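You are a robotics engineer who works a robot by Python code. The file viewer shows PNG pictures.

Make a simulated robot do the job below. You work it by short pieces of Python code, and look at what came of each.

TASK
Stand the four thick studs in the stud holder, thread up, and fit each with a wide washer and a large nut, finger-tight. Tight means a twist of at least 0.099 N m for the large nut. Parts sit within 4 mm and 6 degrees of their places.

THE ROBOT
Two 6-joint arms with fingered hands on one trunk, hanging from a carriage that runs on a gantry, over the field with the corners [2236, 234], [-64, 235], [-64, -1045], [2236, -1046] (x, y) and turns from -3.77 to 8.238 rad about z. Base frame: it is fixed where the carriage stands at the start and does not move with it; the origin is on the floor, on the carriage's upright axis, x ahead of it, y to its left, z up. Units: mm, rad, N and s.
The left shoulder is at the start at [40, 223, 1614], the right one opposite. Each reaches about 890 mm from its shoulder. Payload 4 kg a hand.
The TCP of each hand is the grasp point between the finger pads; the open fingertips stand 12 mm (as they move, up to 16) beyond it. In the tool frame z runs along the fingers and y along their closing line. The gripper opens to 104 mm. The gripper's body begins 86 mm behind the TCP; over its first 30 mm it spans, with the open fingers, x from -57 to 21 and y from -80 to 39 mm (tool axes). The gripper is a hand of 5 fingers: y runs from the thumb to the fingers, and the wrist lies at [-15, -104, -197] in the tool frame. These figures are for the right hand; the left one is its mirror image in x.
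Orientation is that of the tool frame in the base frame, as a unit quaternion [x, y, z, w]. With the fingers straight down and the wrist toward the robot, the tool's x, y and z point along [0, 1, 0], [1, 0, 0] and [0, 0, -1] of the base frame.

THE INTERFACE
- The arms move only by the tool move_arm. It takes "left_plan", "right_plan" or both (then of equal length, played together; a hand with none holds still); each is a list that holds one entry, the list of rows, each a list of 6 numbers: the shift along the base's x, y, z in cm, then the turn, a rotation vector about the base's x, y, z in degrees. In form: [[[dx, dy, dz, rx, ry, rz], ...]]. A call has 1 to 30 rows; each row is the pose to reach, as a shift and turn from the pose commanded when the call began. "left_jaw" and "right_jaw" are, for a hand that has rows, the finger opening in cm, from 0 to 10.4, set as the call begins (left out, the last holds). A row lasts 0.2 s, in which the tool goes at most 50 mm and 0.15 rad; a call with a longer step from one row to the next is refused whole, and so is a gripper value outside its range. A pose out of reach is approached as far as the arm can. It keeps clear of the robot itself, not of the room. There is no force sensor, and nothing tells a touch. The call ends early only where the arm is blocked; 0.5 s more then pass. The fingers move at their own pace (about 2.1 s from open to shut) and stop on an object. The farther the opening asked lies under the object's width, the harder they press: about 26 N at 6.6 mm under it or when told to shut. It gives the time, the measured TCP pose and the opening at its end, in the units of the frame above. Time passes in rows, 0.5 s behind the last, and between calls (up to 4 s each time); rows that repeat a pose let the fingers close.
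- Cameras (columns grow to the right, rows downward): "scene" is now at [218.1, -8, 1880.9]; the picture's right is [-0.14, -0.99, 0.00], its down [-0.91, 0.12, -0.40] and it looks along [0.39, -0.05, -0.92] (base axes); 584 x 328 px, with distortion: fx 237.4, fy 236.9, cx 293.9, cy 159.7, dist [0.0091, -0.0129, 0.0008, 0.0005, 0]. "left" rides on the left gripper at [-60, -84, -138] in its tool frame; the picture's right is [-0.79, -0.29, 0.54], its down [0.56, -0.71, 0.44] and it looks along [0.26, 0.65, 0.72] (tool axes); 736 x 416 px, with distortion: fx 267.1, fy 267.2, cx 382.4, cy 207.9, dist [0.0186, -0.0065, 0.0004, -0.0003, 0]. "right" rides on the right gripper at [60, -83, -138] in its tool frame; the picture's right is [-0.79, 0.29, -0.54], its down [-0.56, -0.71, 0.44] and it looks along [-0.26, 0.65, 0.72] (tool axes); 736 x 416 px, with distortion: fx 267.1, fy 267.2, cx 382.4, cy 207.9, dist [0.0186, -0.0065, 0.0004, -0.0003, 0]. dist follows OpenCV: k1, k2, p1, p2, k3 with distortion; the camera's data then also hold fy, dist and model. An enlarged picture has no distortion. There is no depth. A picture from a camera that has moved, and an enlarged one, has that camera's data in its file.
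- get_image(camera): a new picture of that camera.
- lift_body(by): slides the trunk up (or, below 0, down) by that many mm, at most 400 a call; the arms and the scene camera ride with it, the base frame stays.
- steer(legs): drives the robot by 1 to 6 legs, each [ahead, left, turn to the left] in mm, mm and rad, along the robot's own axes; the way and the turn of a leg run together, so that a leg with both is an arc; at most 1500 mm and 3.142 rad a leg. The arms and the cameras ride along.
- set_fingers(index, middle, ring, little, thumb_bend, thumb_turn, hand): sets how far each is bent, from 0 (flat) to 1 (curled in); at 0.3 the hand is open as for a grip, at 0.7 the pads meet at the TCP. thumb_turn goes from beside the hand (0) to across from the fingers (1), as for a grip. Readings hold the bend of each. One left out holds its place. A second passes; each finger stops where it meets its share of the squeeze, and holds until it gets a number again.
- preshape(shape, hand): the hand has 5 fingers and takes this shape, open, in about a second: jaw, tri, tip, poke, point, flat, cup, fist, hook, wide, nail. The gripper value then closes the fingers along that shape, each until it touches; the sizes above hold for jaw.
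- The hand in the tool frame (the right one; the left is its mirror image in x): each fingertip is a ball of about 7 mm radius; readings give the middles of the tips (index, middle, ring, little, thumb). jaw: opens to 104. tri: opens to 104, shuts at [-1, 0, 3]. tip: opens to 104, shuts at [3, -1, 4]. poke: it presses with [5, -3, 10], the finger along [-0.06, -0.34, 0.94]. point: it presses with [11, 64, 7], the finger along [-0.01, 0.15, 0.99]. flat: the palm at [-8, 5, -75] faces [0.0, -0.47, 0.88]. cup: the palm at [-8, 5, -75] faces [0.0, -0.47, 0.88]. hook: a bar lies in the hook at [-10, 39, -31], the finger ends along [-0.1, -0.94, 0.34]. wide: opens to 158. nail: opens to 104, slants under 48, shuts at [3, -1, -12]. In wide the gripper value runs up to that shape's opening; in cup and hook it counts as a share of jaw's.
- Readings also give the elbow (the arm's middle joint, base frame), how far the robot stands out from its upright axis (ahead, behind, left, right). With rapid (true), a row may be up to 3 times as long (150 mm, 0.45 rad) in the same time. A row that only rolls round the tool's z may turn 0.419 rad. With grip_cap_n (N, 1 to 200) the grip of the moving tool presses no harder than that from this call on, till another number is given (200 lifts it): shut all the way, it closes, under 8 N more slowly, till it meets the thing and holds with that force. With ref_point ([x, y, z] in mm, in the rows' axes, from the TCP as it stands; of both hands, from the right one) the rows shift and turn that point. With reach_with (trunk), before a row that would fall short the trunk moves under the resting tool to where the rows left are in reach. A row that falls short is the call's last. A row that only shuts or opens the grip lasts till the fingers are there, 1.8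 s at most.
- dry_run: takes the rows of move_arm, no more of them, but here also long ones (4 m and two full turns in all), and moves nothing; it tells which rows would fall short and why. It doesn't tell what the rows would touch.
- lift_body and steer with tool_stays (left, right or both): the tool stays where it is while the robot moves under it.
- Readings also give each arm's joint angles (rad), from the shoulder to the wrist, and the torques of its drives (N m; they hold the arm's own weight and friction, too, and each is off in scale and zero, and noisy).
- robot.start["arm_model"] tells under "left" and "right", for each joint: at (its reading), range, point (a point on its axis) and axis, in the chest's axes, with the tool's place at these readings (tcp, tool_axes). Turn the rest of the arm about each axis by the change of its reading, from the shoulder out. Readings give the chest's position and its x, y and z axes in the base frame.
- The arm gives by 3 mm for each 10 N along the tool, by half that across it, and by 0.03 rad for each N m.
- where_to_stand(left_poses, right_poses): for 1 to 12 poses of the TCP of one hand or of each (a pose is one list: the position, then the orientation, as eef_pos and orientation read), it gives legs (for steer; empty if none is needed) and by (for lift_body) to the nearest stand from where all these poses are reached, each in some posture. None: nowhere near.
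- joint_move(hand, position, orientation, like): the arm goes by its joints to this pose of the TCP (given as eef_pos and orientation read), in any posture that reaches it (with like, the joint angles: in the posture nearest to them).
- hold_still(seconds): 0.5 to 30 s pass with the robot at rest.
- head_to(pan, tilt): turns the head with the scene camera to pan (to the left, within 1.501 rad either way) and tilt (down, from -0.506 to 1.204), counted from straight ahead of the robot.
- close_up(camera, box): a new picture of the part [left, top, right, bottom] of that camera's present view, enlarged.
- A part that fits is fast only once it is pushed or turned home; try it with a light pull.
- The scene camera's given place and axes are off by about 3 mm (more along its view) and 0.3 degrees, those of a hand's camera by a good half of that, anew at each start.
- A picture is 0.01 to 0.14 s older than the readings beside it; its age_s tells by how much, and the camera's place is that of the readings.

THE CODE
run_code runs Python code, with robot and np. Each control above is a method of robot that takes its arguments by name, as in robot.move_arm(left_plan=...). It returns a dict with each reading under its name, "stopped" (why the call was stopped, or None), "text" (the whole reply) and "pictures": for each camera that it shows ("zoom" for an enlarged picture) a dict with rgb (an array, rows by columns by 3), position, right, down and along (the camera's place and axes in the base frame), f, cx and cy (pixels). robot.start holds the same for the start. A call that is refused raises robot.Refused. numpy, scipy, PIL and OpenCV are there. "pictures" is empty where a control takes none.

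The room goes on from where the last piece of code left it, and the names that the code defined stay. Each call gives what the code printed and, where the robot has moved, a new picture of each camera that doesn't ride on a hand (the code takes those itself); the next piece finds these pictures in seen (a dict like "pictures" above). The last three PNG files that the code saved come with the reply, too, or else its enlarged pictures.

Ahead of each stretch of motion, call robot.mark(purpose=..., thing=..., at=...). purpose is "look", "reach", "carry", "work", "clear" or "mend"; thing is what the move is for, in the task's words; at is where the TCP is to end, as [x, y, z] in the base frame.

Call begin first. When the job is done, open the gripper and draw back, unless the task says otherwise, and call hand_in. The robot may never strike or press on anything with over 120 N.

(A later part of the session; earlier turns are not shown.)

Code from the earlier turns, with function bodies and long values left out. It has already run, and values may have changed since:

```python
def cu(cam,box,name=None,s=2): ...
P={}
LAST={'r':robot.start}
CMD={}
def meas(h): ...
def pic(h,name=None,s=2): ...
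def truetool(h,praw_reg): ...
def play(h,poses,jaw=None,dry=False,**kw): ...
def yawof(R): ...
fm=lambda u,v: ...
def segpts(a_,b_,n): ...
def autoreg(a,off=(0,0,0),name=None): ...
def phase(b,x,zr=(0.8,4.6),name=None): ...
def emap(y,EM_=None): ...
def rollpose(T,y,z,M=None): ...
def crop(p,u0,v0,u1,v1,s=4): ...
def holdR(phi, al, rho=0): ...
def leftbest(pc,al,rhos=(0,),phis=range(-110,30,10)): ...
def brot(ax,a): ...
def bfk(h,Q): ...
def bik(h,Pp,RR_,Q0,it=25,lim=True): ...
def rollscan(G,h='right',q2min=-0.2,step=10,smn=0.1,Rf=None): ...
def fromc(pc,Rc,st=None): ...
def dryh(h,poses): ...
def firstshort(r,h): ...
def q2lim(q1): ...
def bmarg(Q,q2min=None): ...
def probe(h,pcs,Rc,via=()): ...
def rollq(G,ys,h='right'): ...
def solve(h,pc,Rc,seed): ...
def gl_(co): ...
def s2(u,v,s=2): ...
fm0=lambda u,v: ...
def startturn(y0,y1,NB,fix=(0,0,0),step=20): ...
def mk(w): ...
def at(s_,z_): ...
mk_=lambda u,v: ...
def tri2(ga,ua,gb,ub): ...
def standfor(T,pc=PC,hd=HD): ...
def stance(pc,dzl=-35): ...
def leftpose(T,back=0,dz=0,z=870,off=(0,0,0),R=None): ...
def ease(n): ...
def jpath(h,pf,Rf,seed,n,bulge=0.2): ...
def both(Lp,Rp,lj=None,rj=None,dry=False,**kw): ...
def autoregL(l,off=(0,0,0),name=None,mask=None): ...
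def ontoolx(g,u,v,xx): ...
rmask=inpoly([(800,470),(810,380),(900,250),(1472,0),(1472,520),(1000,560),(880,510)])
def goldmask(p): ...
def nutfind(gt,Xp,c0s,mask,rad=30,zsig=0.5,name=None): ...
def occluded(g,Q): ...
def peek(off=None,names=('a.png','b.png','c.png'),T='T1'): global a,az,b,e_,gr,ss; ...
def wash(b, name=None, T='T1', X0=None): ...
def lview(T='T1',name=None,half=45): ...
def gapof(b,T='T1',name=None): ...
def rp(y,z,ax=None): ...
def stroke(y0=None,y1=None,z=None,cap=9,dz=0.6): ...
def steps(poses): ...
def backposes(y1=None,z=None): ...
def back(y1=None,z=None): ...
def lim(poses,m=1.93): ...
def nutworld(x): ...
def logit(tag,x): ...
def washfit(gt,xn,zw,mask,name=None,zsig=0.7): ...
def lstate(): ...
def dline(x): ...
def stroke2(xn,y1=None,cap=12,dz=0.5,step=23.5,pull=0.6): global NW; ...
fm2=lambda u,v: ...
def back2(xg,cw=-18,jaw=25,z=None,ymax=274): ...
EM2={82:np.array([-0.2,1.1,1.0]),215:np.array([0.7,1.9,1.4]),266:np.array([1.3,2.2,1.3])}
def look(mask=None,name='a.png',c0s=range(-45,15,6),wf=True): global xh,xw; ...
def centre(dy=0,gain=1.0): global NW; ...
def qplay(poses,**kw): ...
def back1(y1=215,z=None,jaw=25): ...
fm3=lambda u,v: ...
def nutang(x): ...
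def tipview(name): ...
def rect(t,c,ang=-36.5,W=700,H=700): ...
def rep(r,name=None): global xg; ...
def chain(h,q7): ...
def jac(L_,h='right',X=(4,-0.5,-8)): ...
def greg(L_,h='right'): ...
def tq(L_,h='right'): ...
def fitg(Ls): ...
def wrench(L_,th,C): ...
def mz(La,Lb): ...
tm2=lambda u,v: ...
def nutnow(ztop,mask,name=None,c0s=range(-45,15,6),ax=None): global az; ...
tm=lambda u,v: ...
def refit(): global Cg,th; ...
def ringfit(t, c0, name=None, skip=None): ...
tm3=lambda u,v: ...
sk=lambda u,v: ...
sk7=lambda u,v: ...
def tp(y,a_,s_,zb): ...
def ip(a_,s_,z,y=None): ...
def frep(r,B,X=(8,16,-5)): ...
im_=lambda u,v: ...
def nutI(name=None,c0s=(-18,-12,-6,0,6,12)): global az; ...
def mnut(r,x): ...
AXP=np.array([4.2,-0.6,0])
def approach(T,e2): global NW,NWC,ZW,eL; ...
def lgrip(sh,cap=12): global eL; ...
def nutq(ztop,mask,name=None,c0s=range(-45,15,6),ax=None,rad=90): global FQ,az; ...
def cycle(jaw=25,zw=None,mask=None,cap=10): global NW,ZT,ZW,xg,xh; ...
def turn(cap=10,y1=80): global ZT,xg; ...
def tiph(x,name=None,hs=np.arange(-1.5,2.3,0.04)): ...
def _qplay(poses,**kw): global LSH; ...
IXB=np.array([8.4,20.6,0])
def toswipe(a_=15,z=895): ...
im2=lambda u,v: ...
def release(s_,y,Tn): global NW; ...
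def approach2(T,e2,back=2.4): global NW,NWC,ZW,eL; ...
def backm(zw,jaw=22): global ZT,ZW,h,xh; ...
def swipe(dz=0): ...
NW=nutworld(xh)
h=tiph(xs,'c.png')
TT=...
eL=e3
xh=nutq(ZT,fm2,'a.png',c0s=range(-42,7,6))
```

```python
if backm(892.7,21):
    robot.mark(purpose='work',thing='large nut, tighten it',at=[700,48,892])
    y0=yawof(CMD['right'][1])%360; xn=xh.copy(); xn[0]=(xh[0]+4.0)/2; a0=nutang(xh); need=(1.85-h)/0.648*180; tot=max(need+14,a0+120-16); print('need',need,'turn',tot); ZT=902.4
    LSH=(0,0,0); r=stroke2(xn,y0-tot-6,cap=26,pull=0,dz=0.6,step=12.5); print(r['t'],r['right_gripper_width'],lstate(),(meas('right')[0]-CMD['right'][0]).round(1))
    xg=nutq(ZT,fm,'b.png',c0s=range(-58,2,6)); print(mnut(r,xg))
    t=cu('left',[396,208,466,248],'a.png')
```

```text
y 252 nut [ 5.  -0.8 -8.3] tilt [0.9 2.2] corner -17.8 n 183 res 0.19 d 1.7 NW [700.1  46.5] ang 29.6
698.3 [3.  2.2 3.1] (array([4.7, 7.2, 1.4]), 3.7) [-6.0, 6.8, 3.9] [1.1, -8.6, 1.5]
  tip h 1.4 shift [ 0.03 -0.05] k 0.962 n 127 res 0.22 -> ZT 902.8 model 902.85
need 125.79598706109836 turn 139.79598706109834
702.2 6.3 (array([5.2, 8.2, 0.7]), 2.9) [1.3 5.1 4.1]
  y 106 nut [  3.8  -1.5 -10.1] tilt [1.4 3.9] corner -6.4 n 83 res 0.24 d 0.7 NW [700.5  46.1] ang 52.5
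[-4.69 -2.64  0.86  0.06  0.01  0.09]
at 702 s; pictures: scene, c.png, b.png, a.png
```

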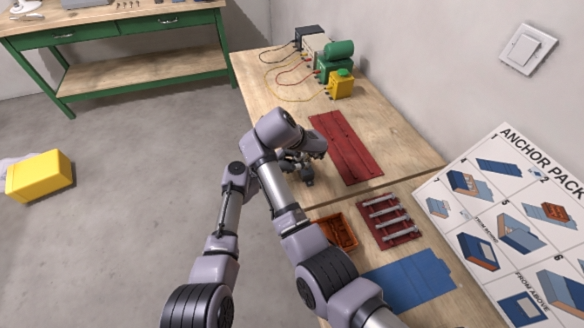

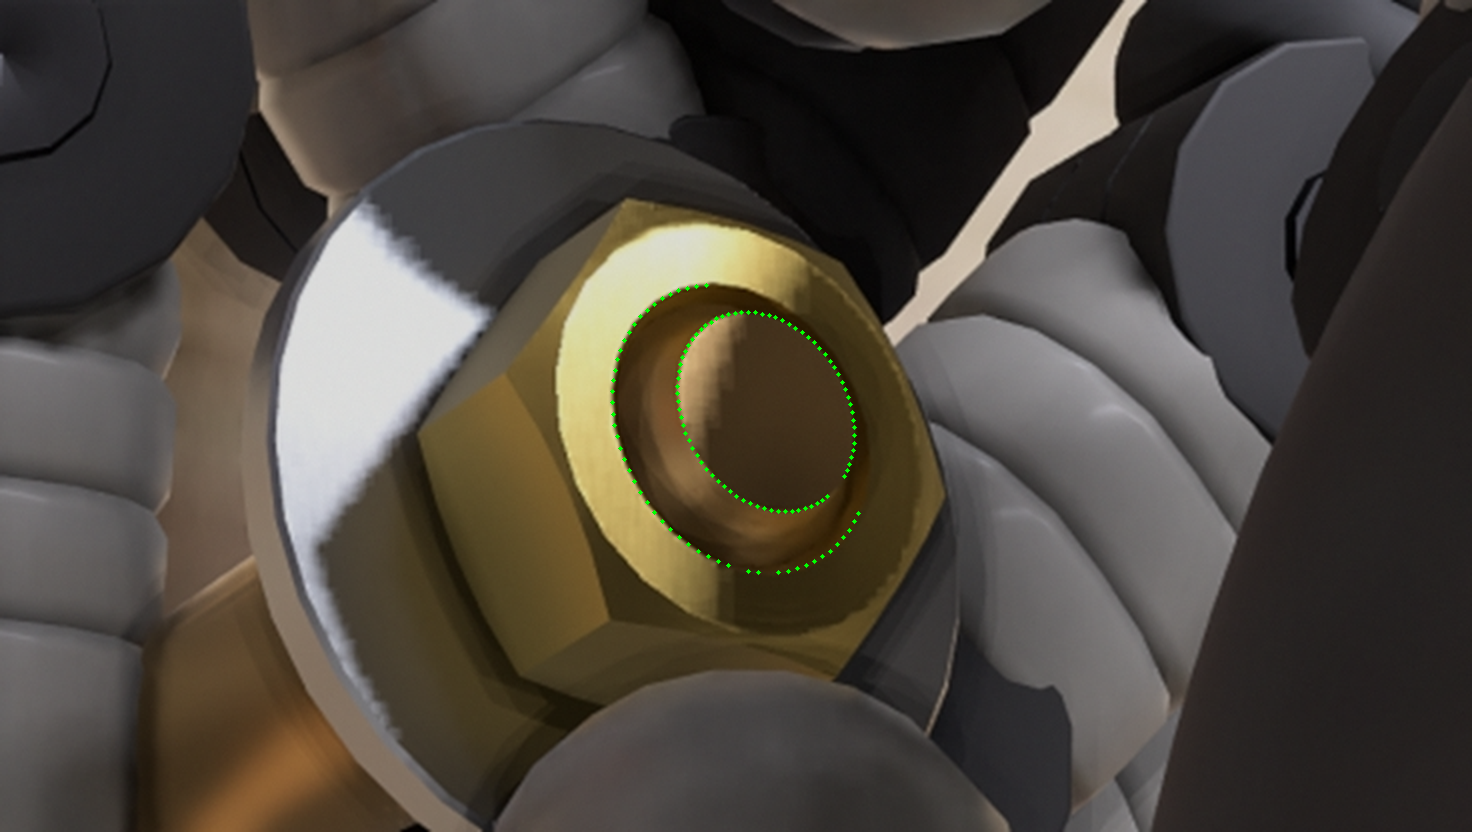

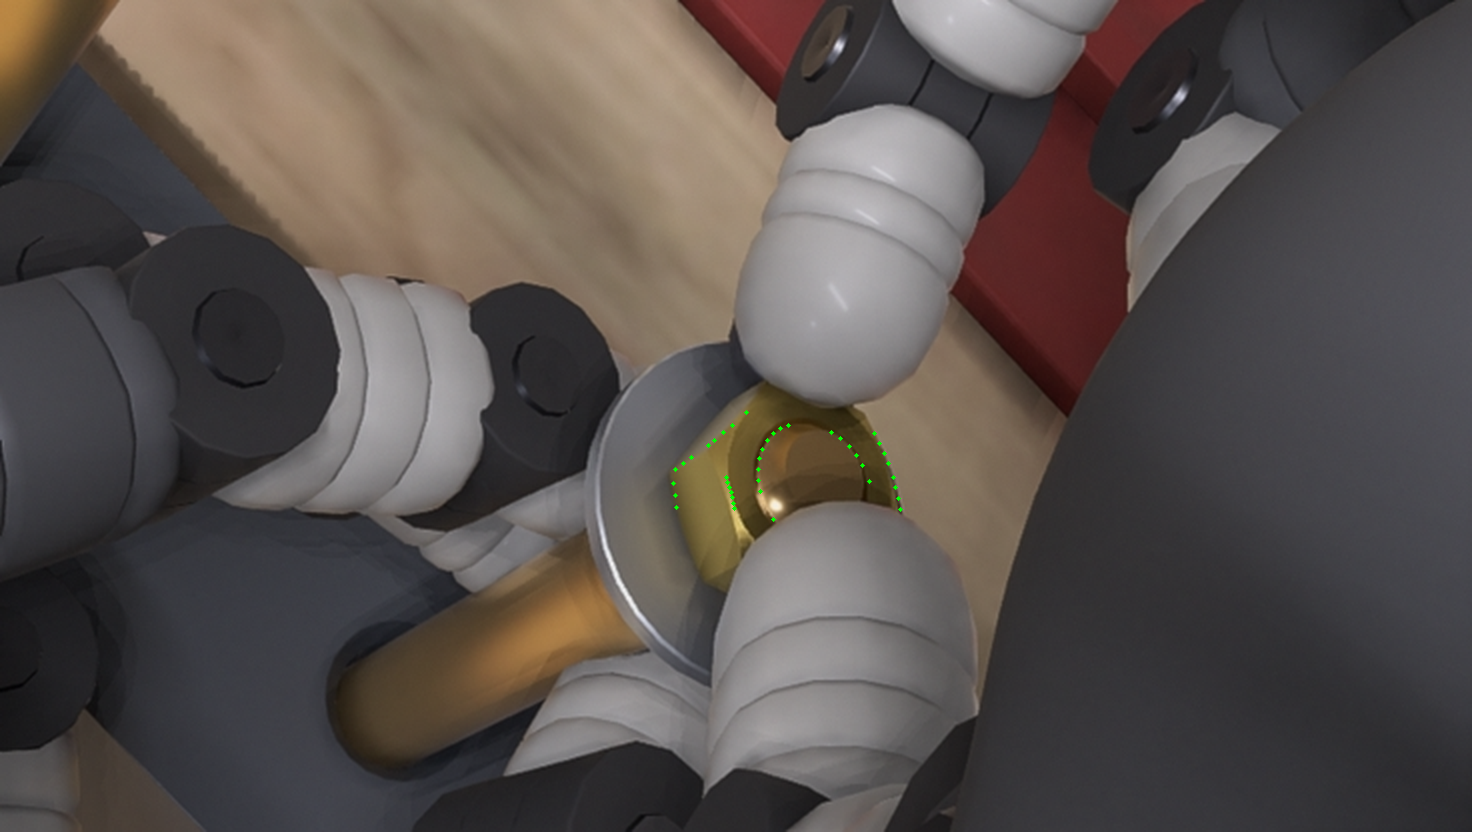

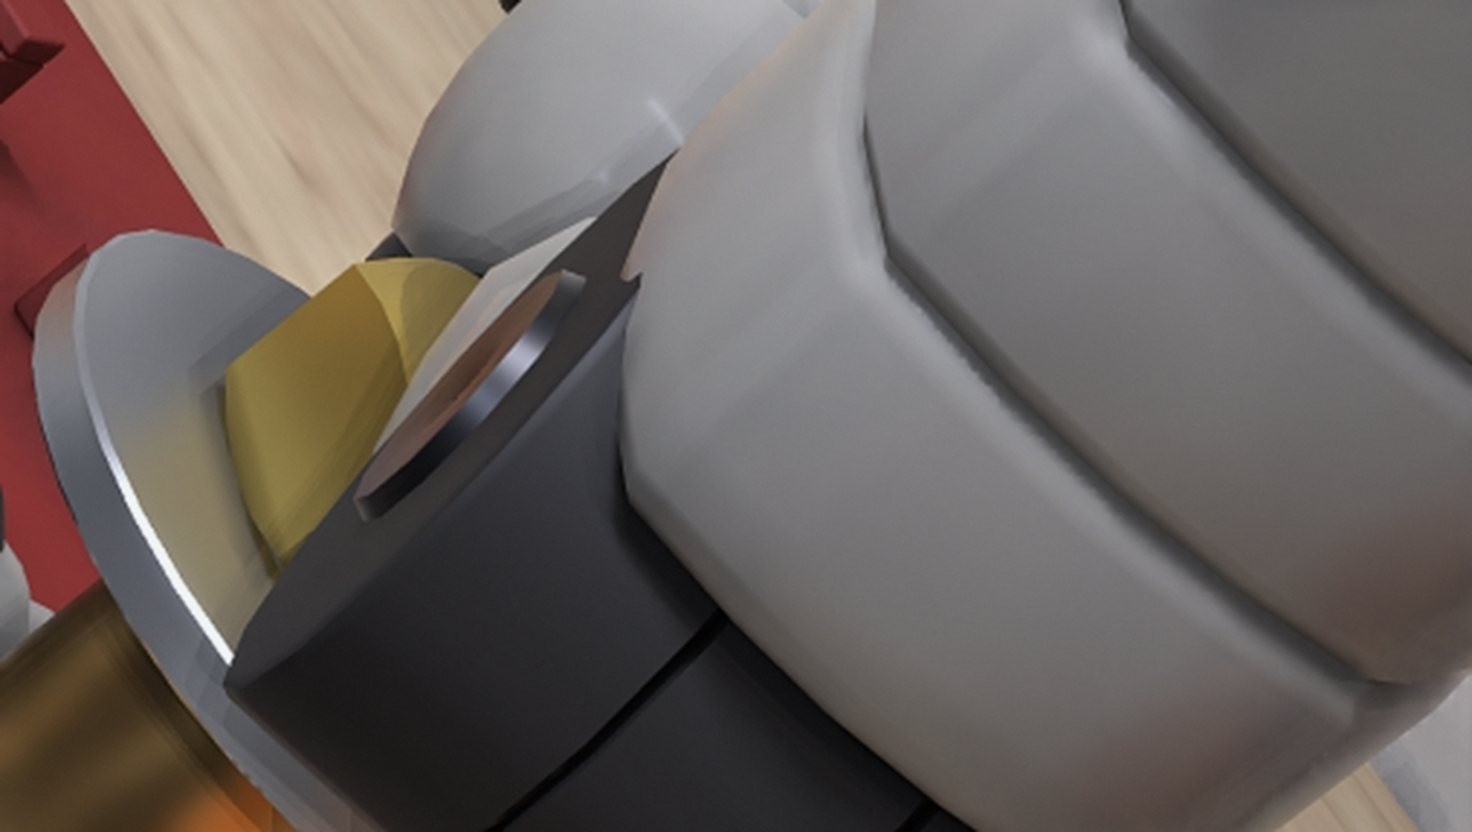

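```python
h=tiph(xg,'a.png',hs=np.arange(1.2,2.2,0.03)); print(r['left_fingertips'],r['left_bend'],r['right_fingertips'][0],r['right_fingertips'][4]); l=pic('left','b.png')
```

```text
tip h 1.29 shift [ 0.15 -0.07] k 0.941 n 69 res 0.46 -> ZT 902.91 model 902.4
[[-5.6, 5.8, 2.7], [10.6, 8.1, 3.7], [27.5, -4.2, -65.4], [43.5, -7.3, -71.6], [0.9, -6.7, 1.4]] [0.71, 0.7, 1.0, 1.0, 0.69, 1.0] [7.4, 9.2, -11.5] [-1.1, -13.3, -14.0]
at 702 s; pictures: a.png, b.png
```

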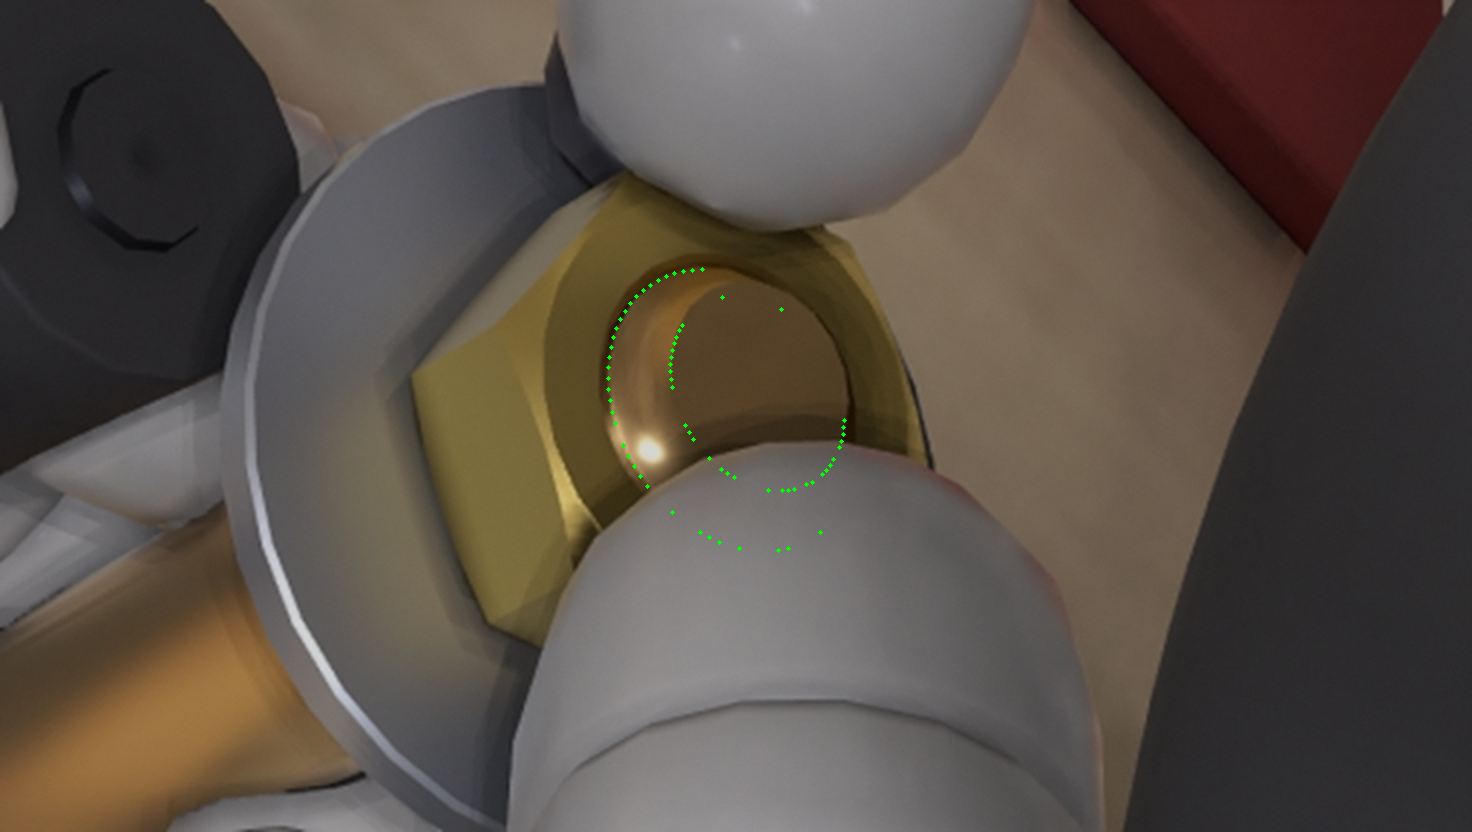

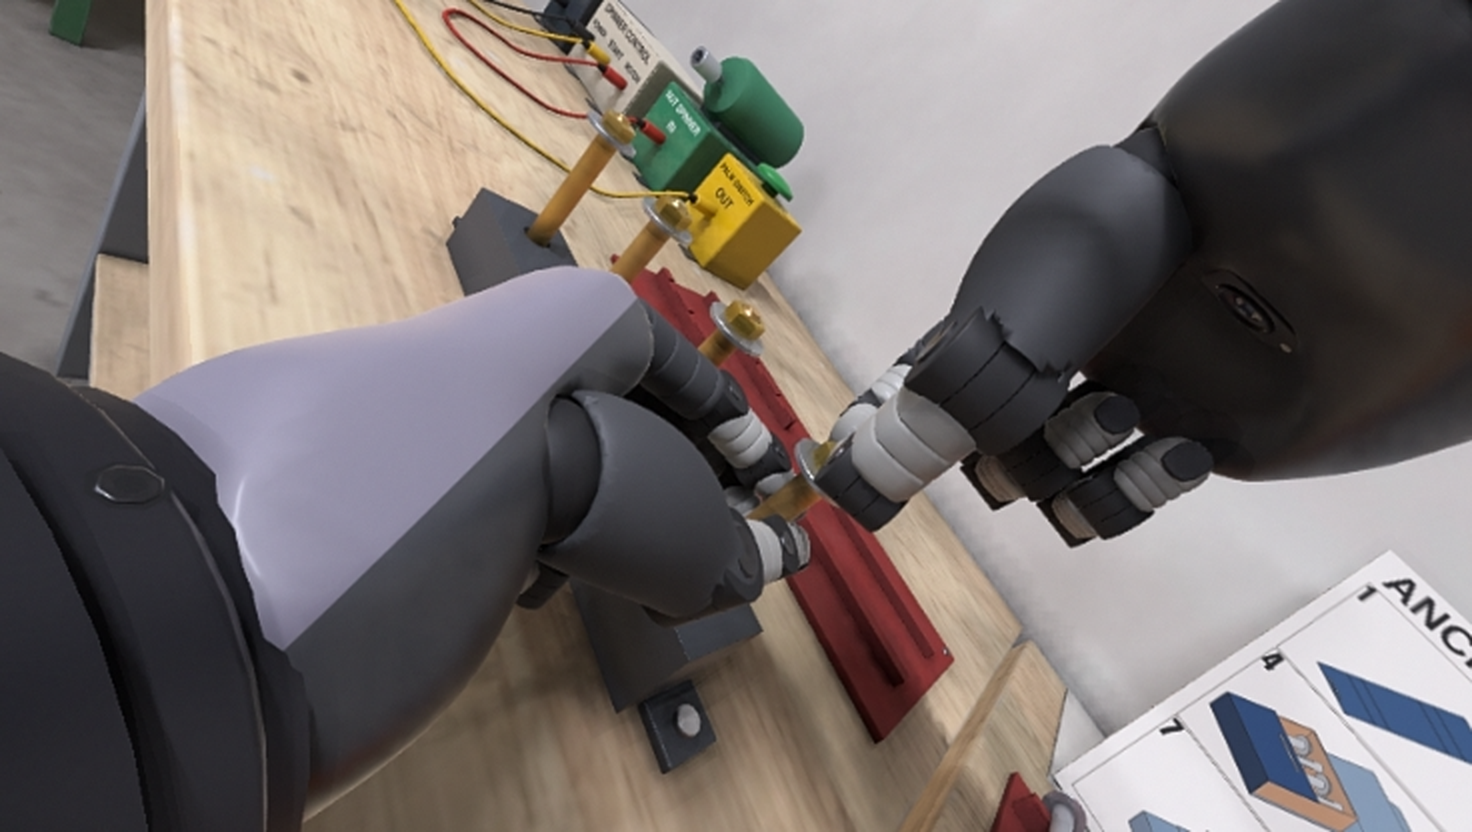

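```python
robot.mark(purpose='mend',thing='thick stud, which crept out of the left pinch',at=CMD['left'][0].round().tolist())
HN=234; p0,R0=CMD['right']; y0=yawof(R0)%360; n=7; z0=p0[2]+emap(y0,EM2)[2]; A1=IXB-[0,17.5,0]; N0=NW.copy(); N1=np.array([700.8,54.3]); ps=[(p0,R0)]
for k in range(1,n+1):
    NW=N0+(N1-N0)*min(1,k/5); ps.append(rp(y0+(HN-y0)*k/n,z0+(895-z0)*min(1,k/5),AXP+(A1-AXP)*max(0,(k-2)/(n-2))))
ps=lim(ps,1.8); r=both([CMD['left']]*len(ps),ps,lj=18,rj=27,grip_cap_n=200)
e3,gr=autoregL(pic('left','b.png'),eL,None,rmask); pt,Rt=truetool('left',gr); sh=Rt.T@(np.r_[P[TT][:2],869]-pt); print('shank',sh.round(1),r['left_fingertips'])
xh=nutq(ZT,lambda u,v:False,'a.png',c0s=range(-30,31,6),ax=(5,6)); h=tiph(xh,'c.png')
```

```text
t=706.0 left p=[701.5  46.6 870.4] w=17.2 q=[ 0.9  -0.33  0.6   1.24 -0.9  -0.05] err=[ 2.94  0.72 -0.24] rot=[-0.24 -0.14 -0.29]
t=706.0 right p=[701.9  60.4 896.7] w=28.8 q=[ 0.88  0.04  1.27  0.58 -1.74 -0.8 ] err=[3.55 2.43 3.39] rot=[-0.22  0.07 -0.11]
L true-cmd [ 2.8   1.18 -0.09] rot [-0.17 -0.01 -0.1 ] n 158 res 0.17
shank [0.6 0.2 6.1] [[-7.1, 16.7, 4.3], [10.2, 16.9, 3.9], [25.7, -6.4, -54.8], [42.1, -9.1, -61.8], [0.1, -16.4, 2.5]]
  y 234 nut [ 4.   7.9 -6.2] tilt [ 0.3 -0.1] corner -7.6 n 184 res 0.18 d -1.6 NW [697.9  51.2] ang 1.6
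  tip h 1.93 shift [ 0.01 -0.07] k 0.96 n 118 res 0.23 -> ZT 902.27 model 902.4
at 706 s; pictures: scene, b.png, a.png, c.png
```

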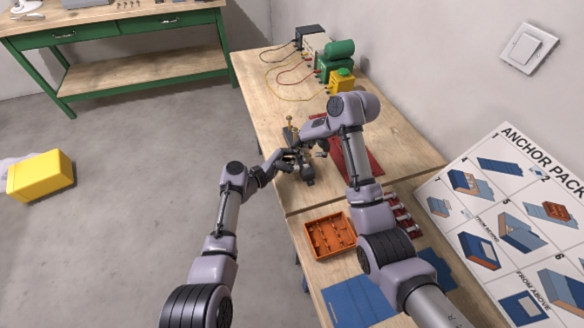

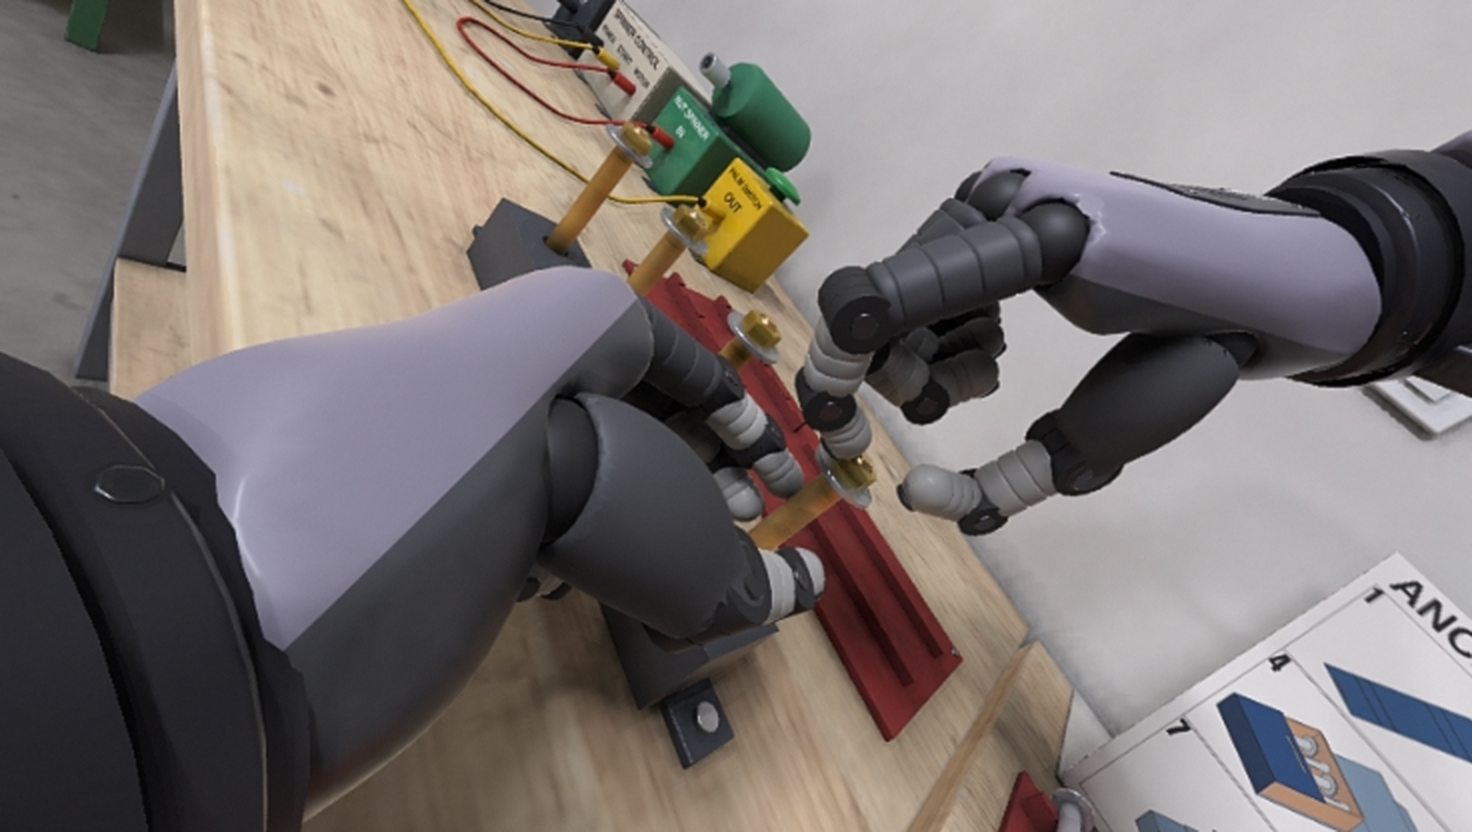

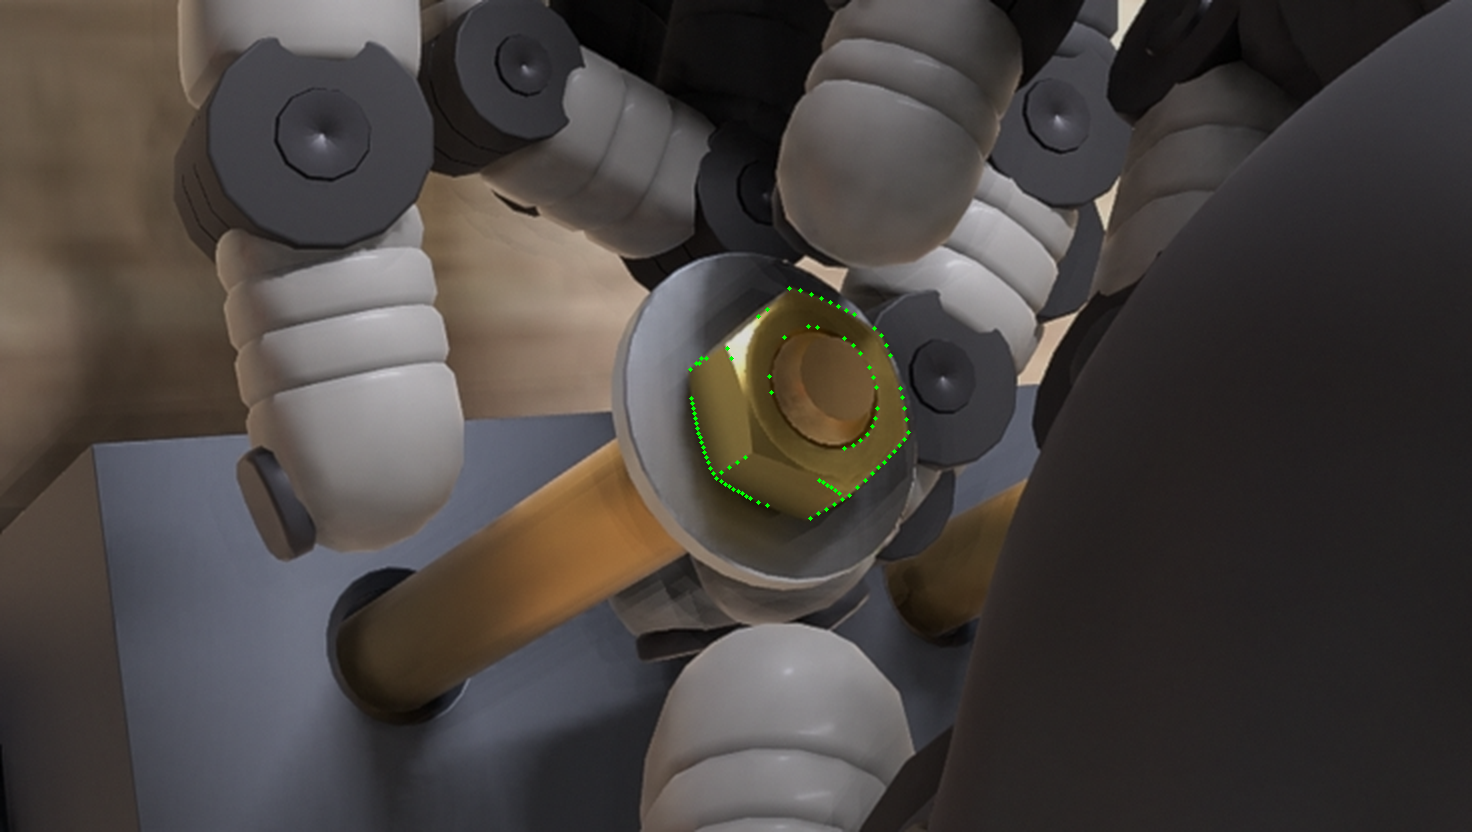

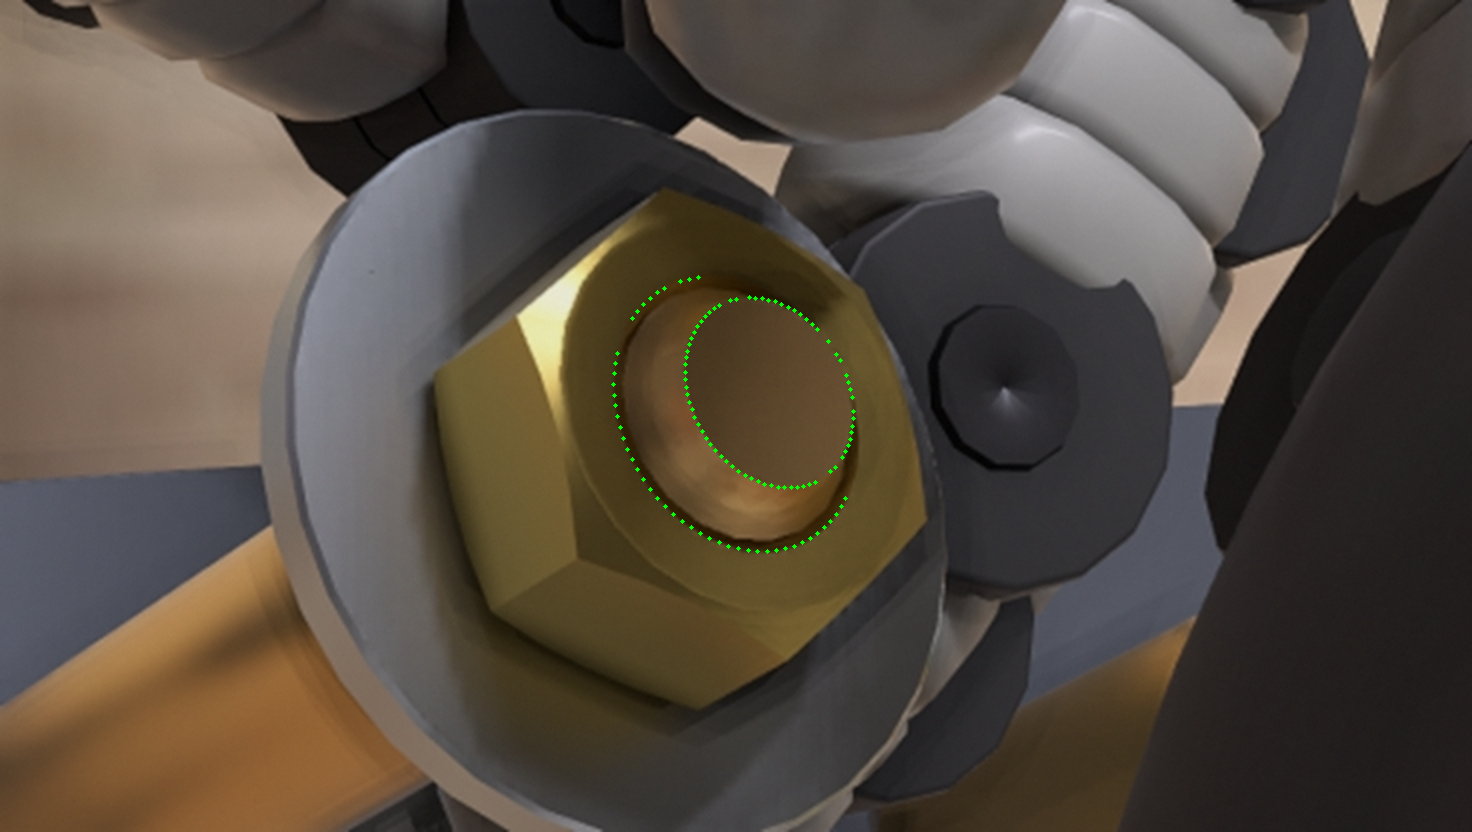

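```python
t=cu('left',[400,219,460,253],'a.png')
```

```text
at 706 s; pictures: a.png
```

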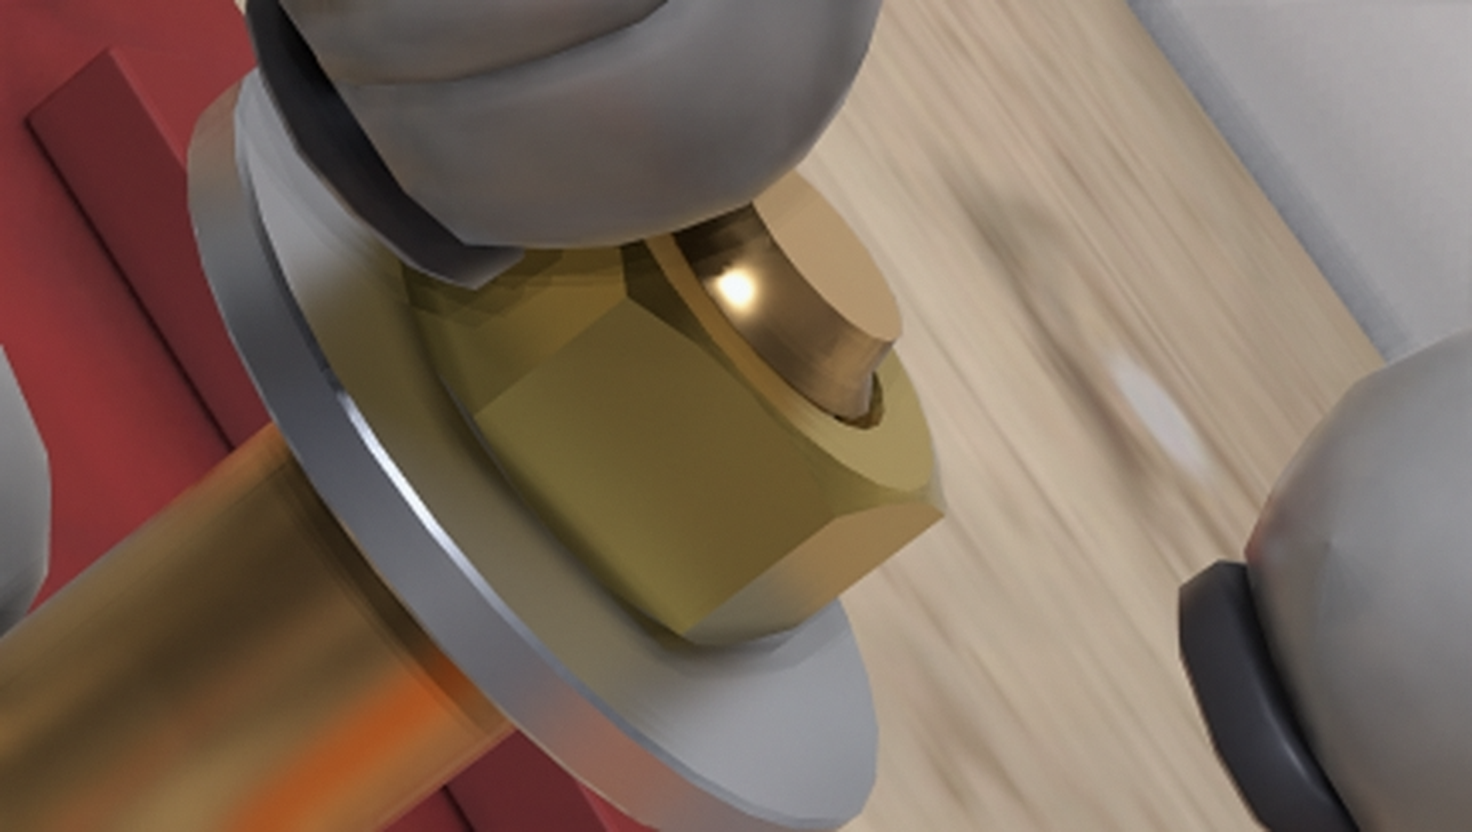

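```python
x=ringfit2(t,(823,243),176,'a.png',skip=lambda u,v: v<240-(u-640)*0.36+12 and u<830)
```

```text
h 1.902 dist 174.7 tilt [-0.3 -0.2] n 110 res 0.16
at 706 s; pictures: a.png
```

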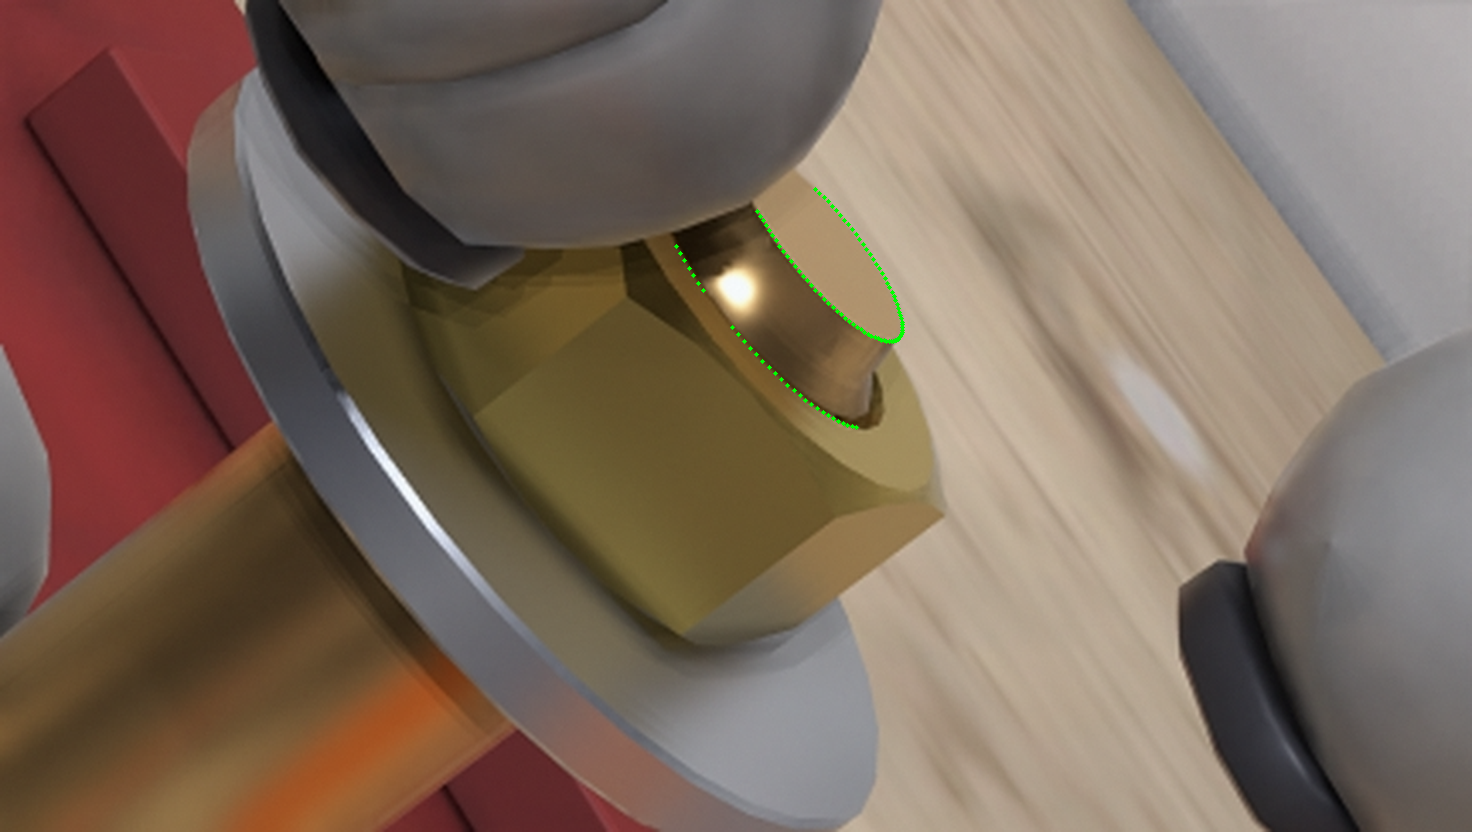

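```python
pL,RL_=CMD['left']; eL=e3; ps=[(pL+RL_@[0,0.6,z_],RL_) for z_ in(0.8,1.0,1.0,1.0,1.0,1.6,3,4.4,5.4)]
robot.mark(purpose='reach',thing='thick stud, to hold it against turning',at=ps[-1][0].round().tolist())
r=play('left',ps,jaw=0,grip_cap_n=13); B1=r; print(r['left_fingertips'],lstate(),r['right_fingertips'][0])
xh=nutq(ZT,lambda u,v:False,'a.png',c0s=range(-30,31,6),ax=(5,4)); h=tiph(xh,'c.png')
```

```text
t=708.5 left p=[700.3  48.7 870.7] w=1.7 q=[ 0.92 -0.33  0.56  1.25 -0.89 -0.07] err=[ 0.73 -2.45  0.9 ] rot=[-0.23 -0.01 -0.19]
[[-5.6, 9.2, 5.0], [9.8, 9.1, 2.6], [27.6, -4.5, -65.8], [42.9, -7.5, -69.6], [0.3, -10.3, 2.7]] (array([ 0.7, -2.5,  0.9]), 1.7) [8.8, 20.2, -11.9]
  y 234 nut [ 5.3  3.5 -6.1] tilt [ 0.3 -2.5] corner -8.0 n 205 res 0.16 d 0.8 NW [701.5  54. ] ang 2.0
  tip h 1.91 shift [ 0.04 -0.05] k 0.958 n 126 res 0.21 -> ZT 902.29 model 902.4
at 708 s; pictures: scene, a.png, c.png
```

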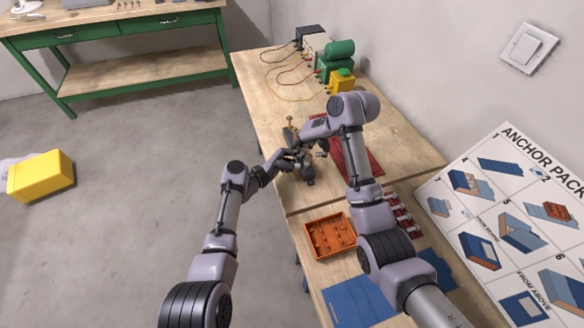

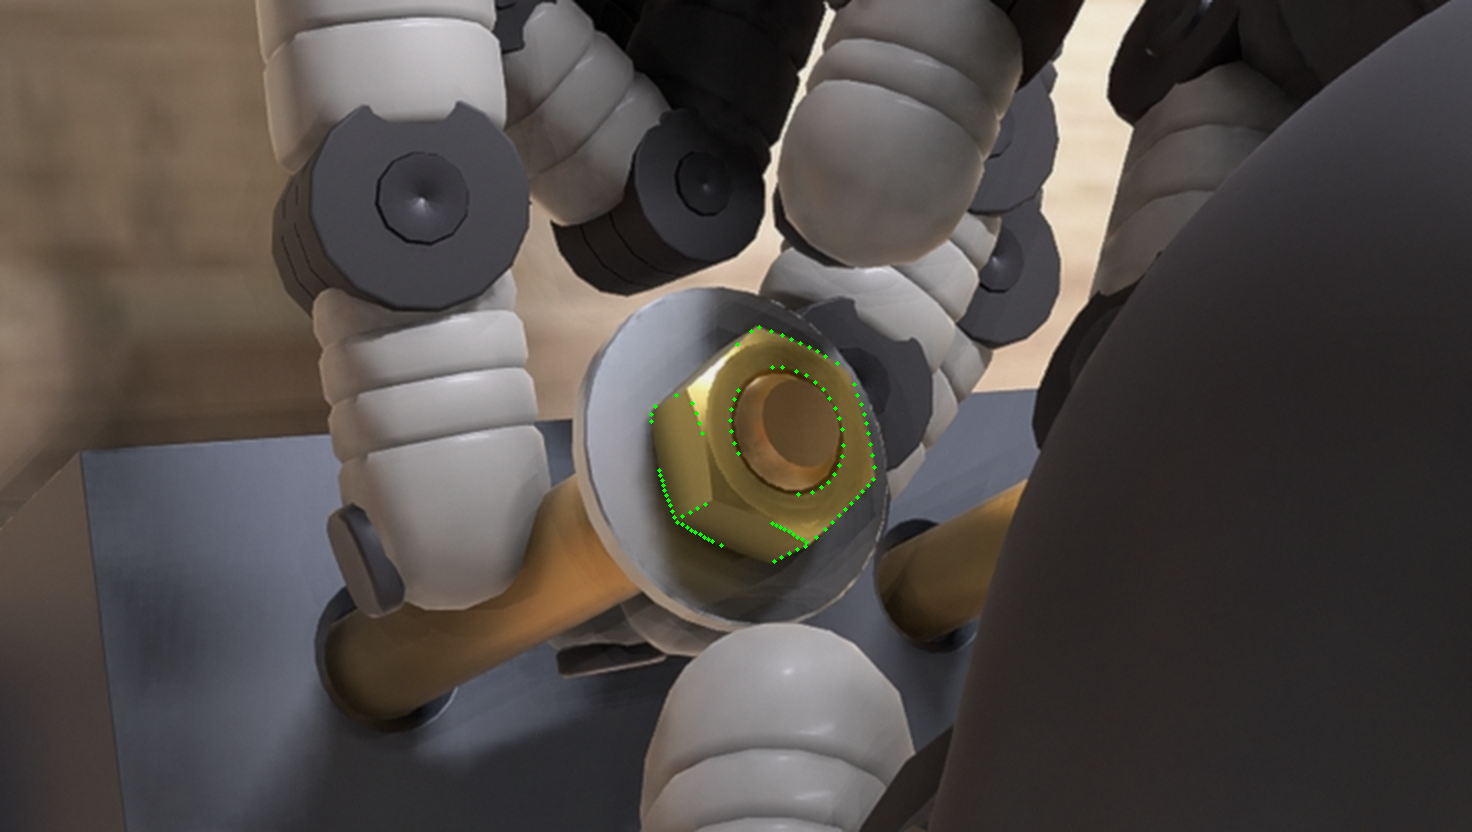

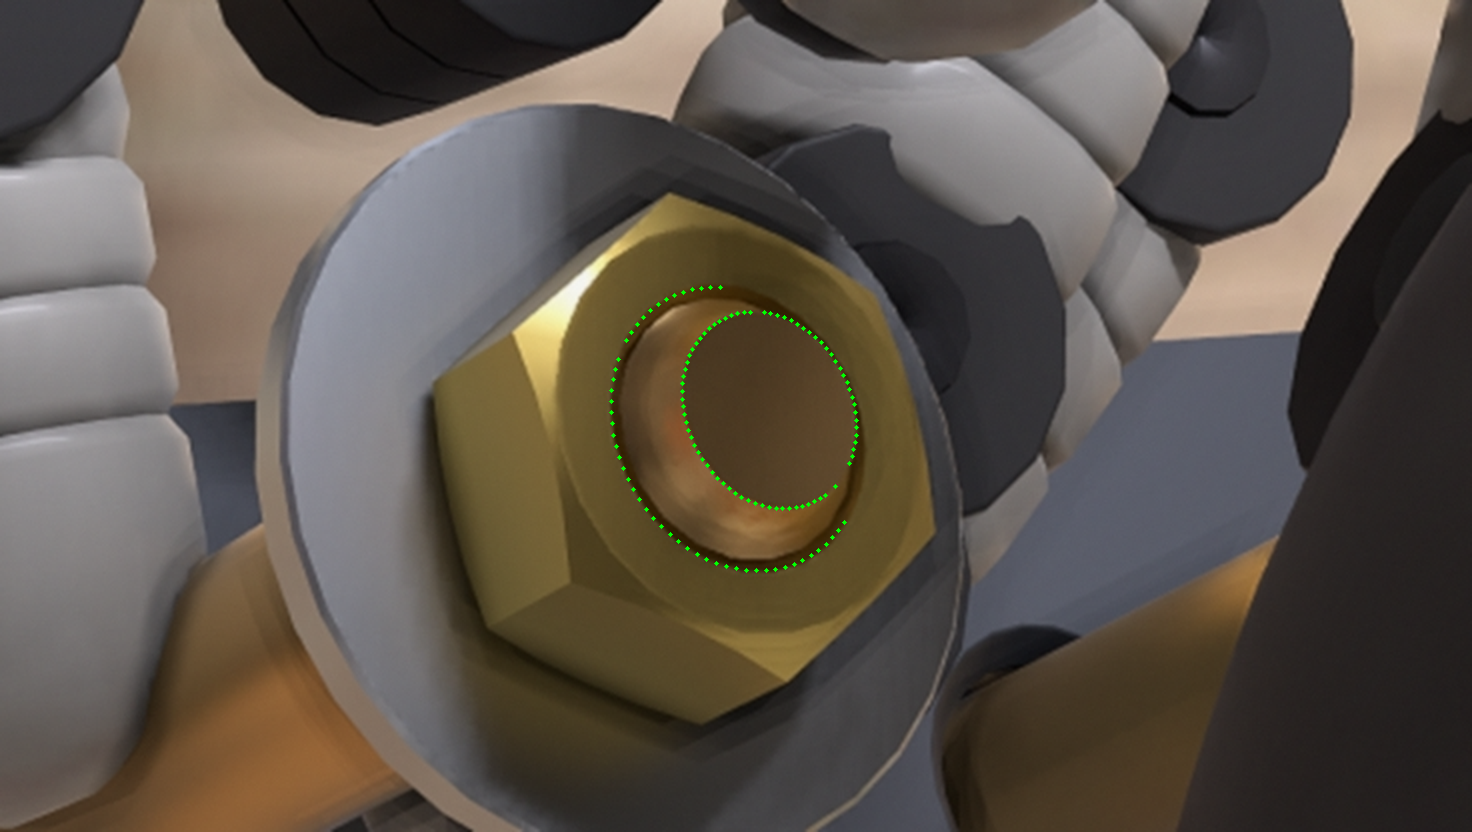

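```python
PRE=CMD['right']; hpre=[tiph(xh) for k in range(3)]; xpre=xh.copy()
robot.mark(purpose='work',thing='large nut, tighten it',at=[716,82,889])
NW=nutworld(xh); HN=240+nutang(xh); YY=238.5; DZ=-1.2
r=swipe(DZ); F=frep(r,B1)
xs=nutq(ZT-6.4+DZ,im2,'a.png',c0s=range(-30,31,6),ax=(11,20)); print(mnut(r,xs))
```

```text
tip h 1.91 shift [ 0.03 -0.05] k 0.958 n 128 res 0.22 -> ZT 902.29 model 902.4
  tip h 1.91 shift [ 0.04 -0.05] k 0.958 n 127 res 0.22 -> ZT 902.29 model 902.4
  tip h 1.92 shift [ 0.04 -0.06] k 0.957 n 126 res 0.21 -> ZT 902.28 model 902.4
711.3 press 28.4 drag 9.1 down 7.8 | give n,t,z 17.0 -4.8 9.6 index [8.7, 28.6, -10.0] 0.61 (array([-2.3, -7.8, -0.1]), 1.8)
  y 239 nut [10.5 21.  -5.9] tilt [-0.5 -1.3] corner -2.4 n 161 res 0.19 d 1.3 NW [706.1  74.2] ang 0.9
[-10.72 -27.11   9.22   0.3   -0.18   0.29]
at 712 s; pictures: scene, a.png
```

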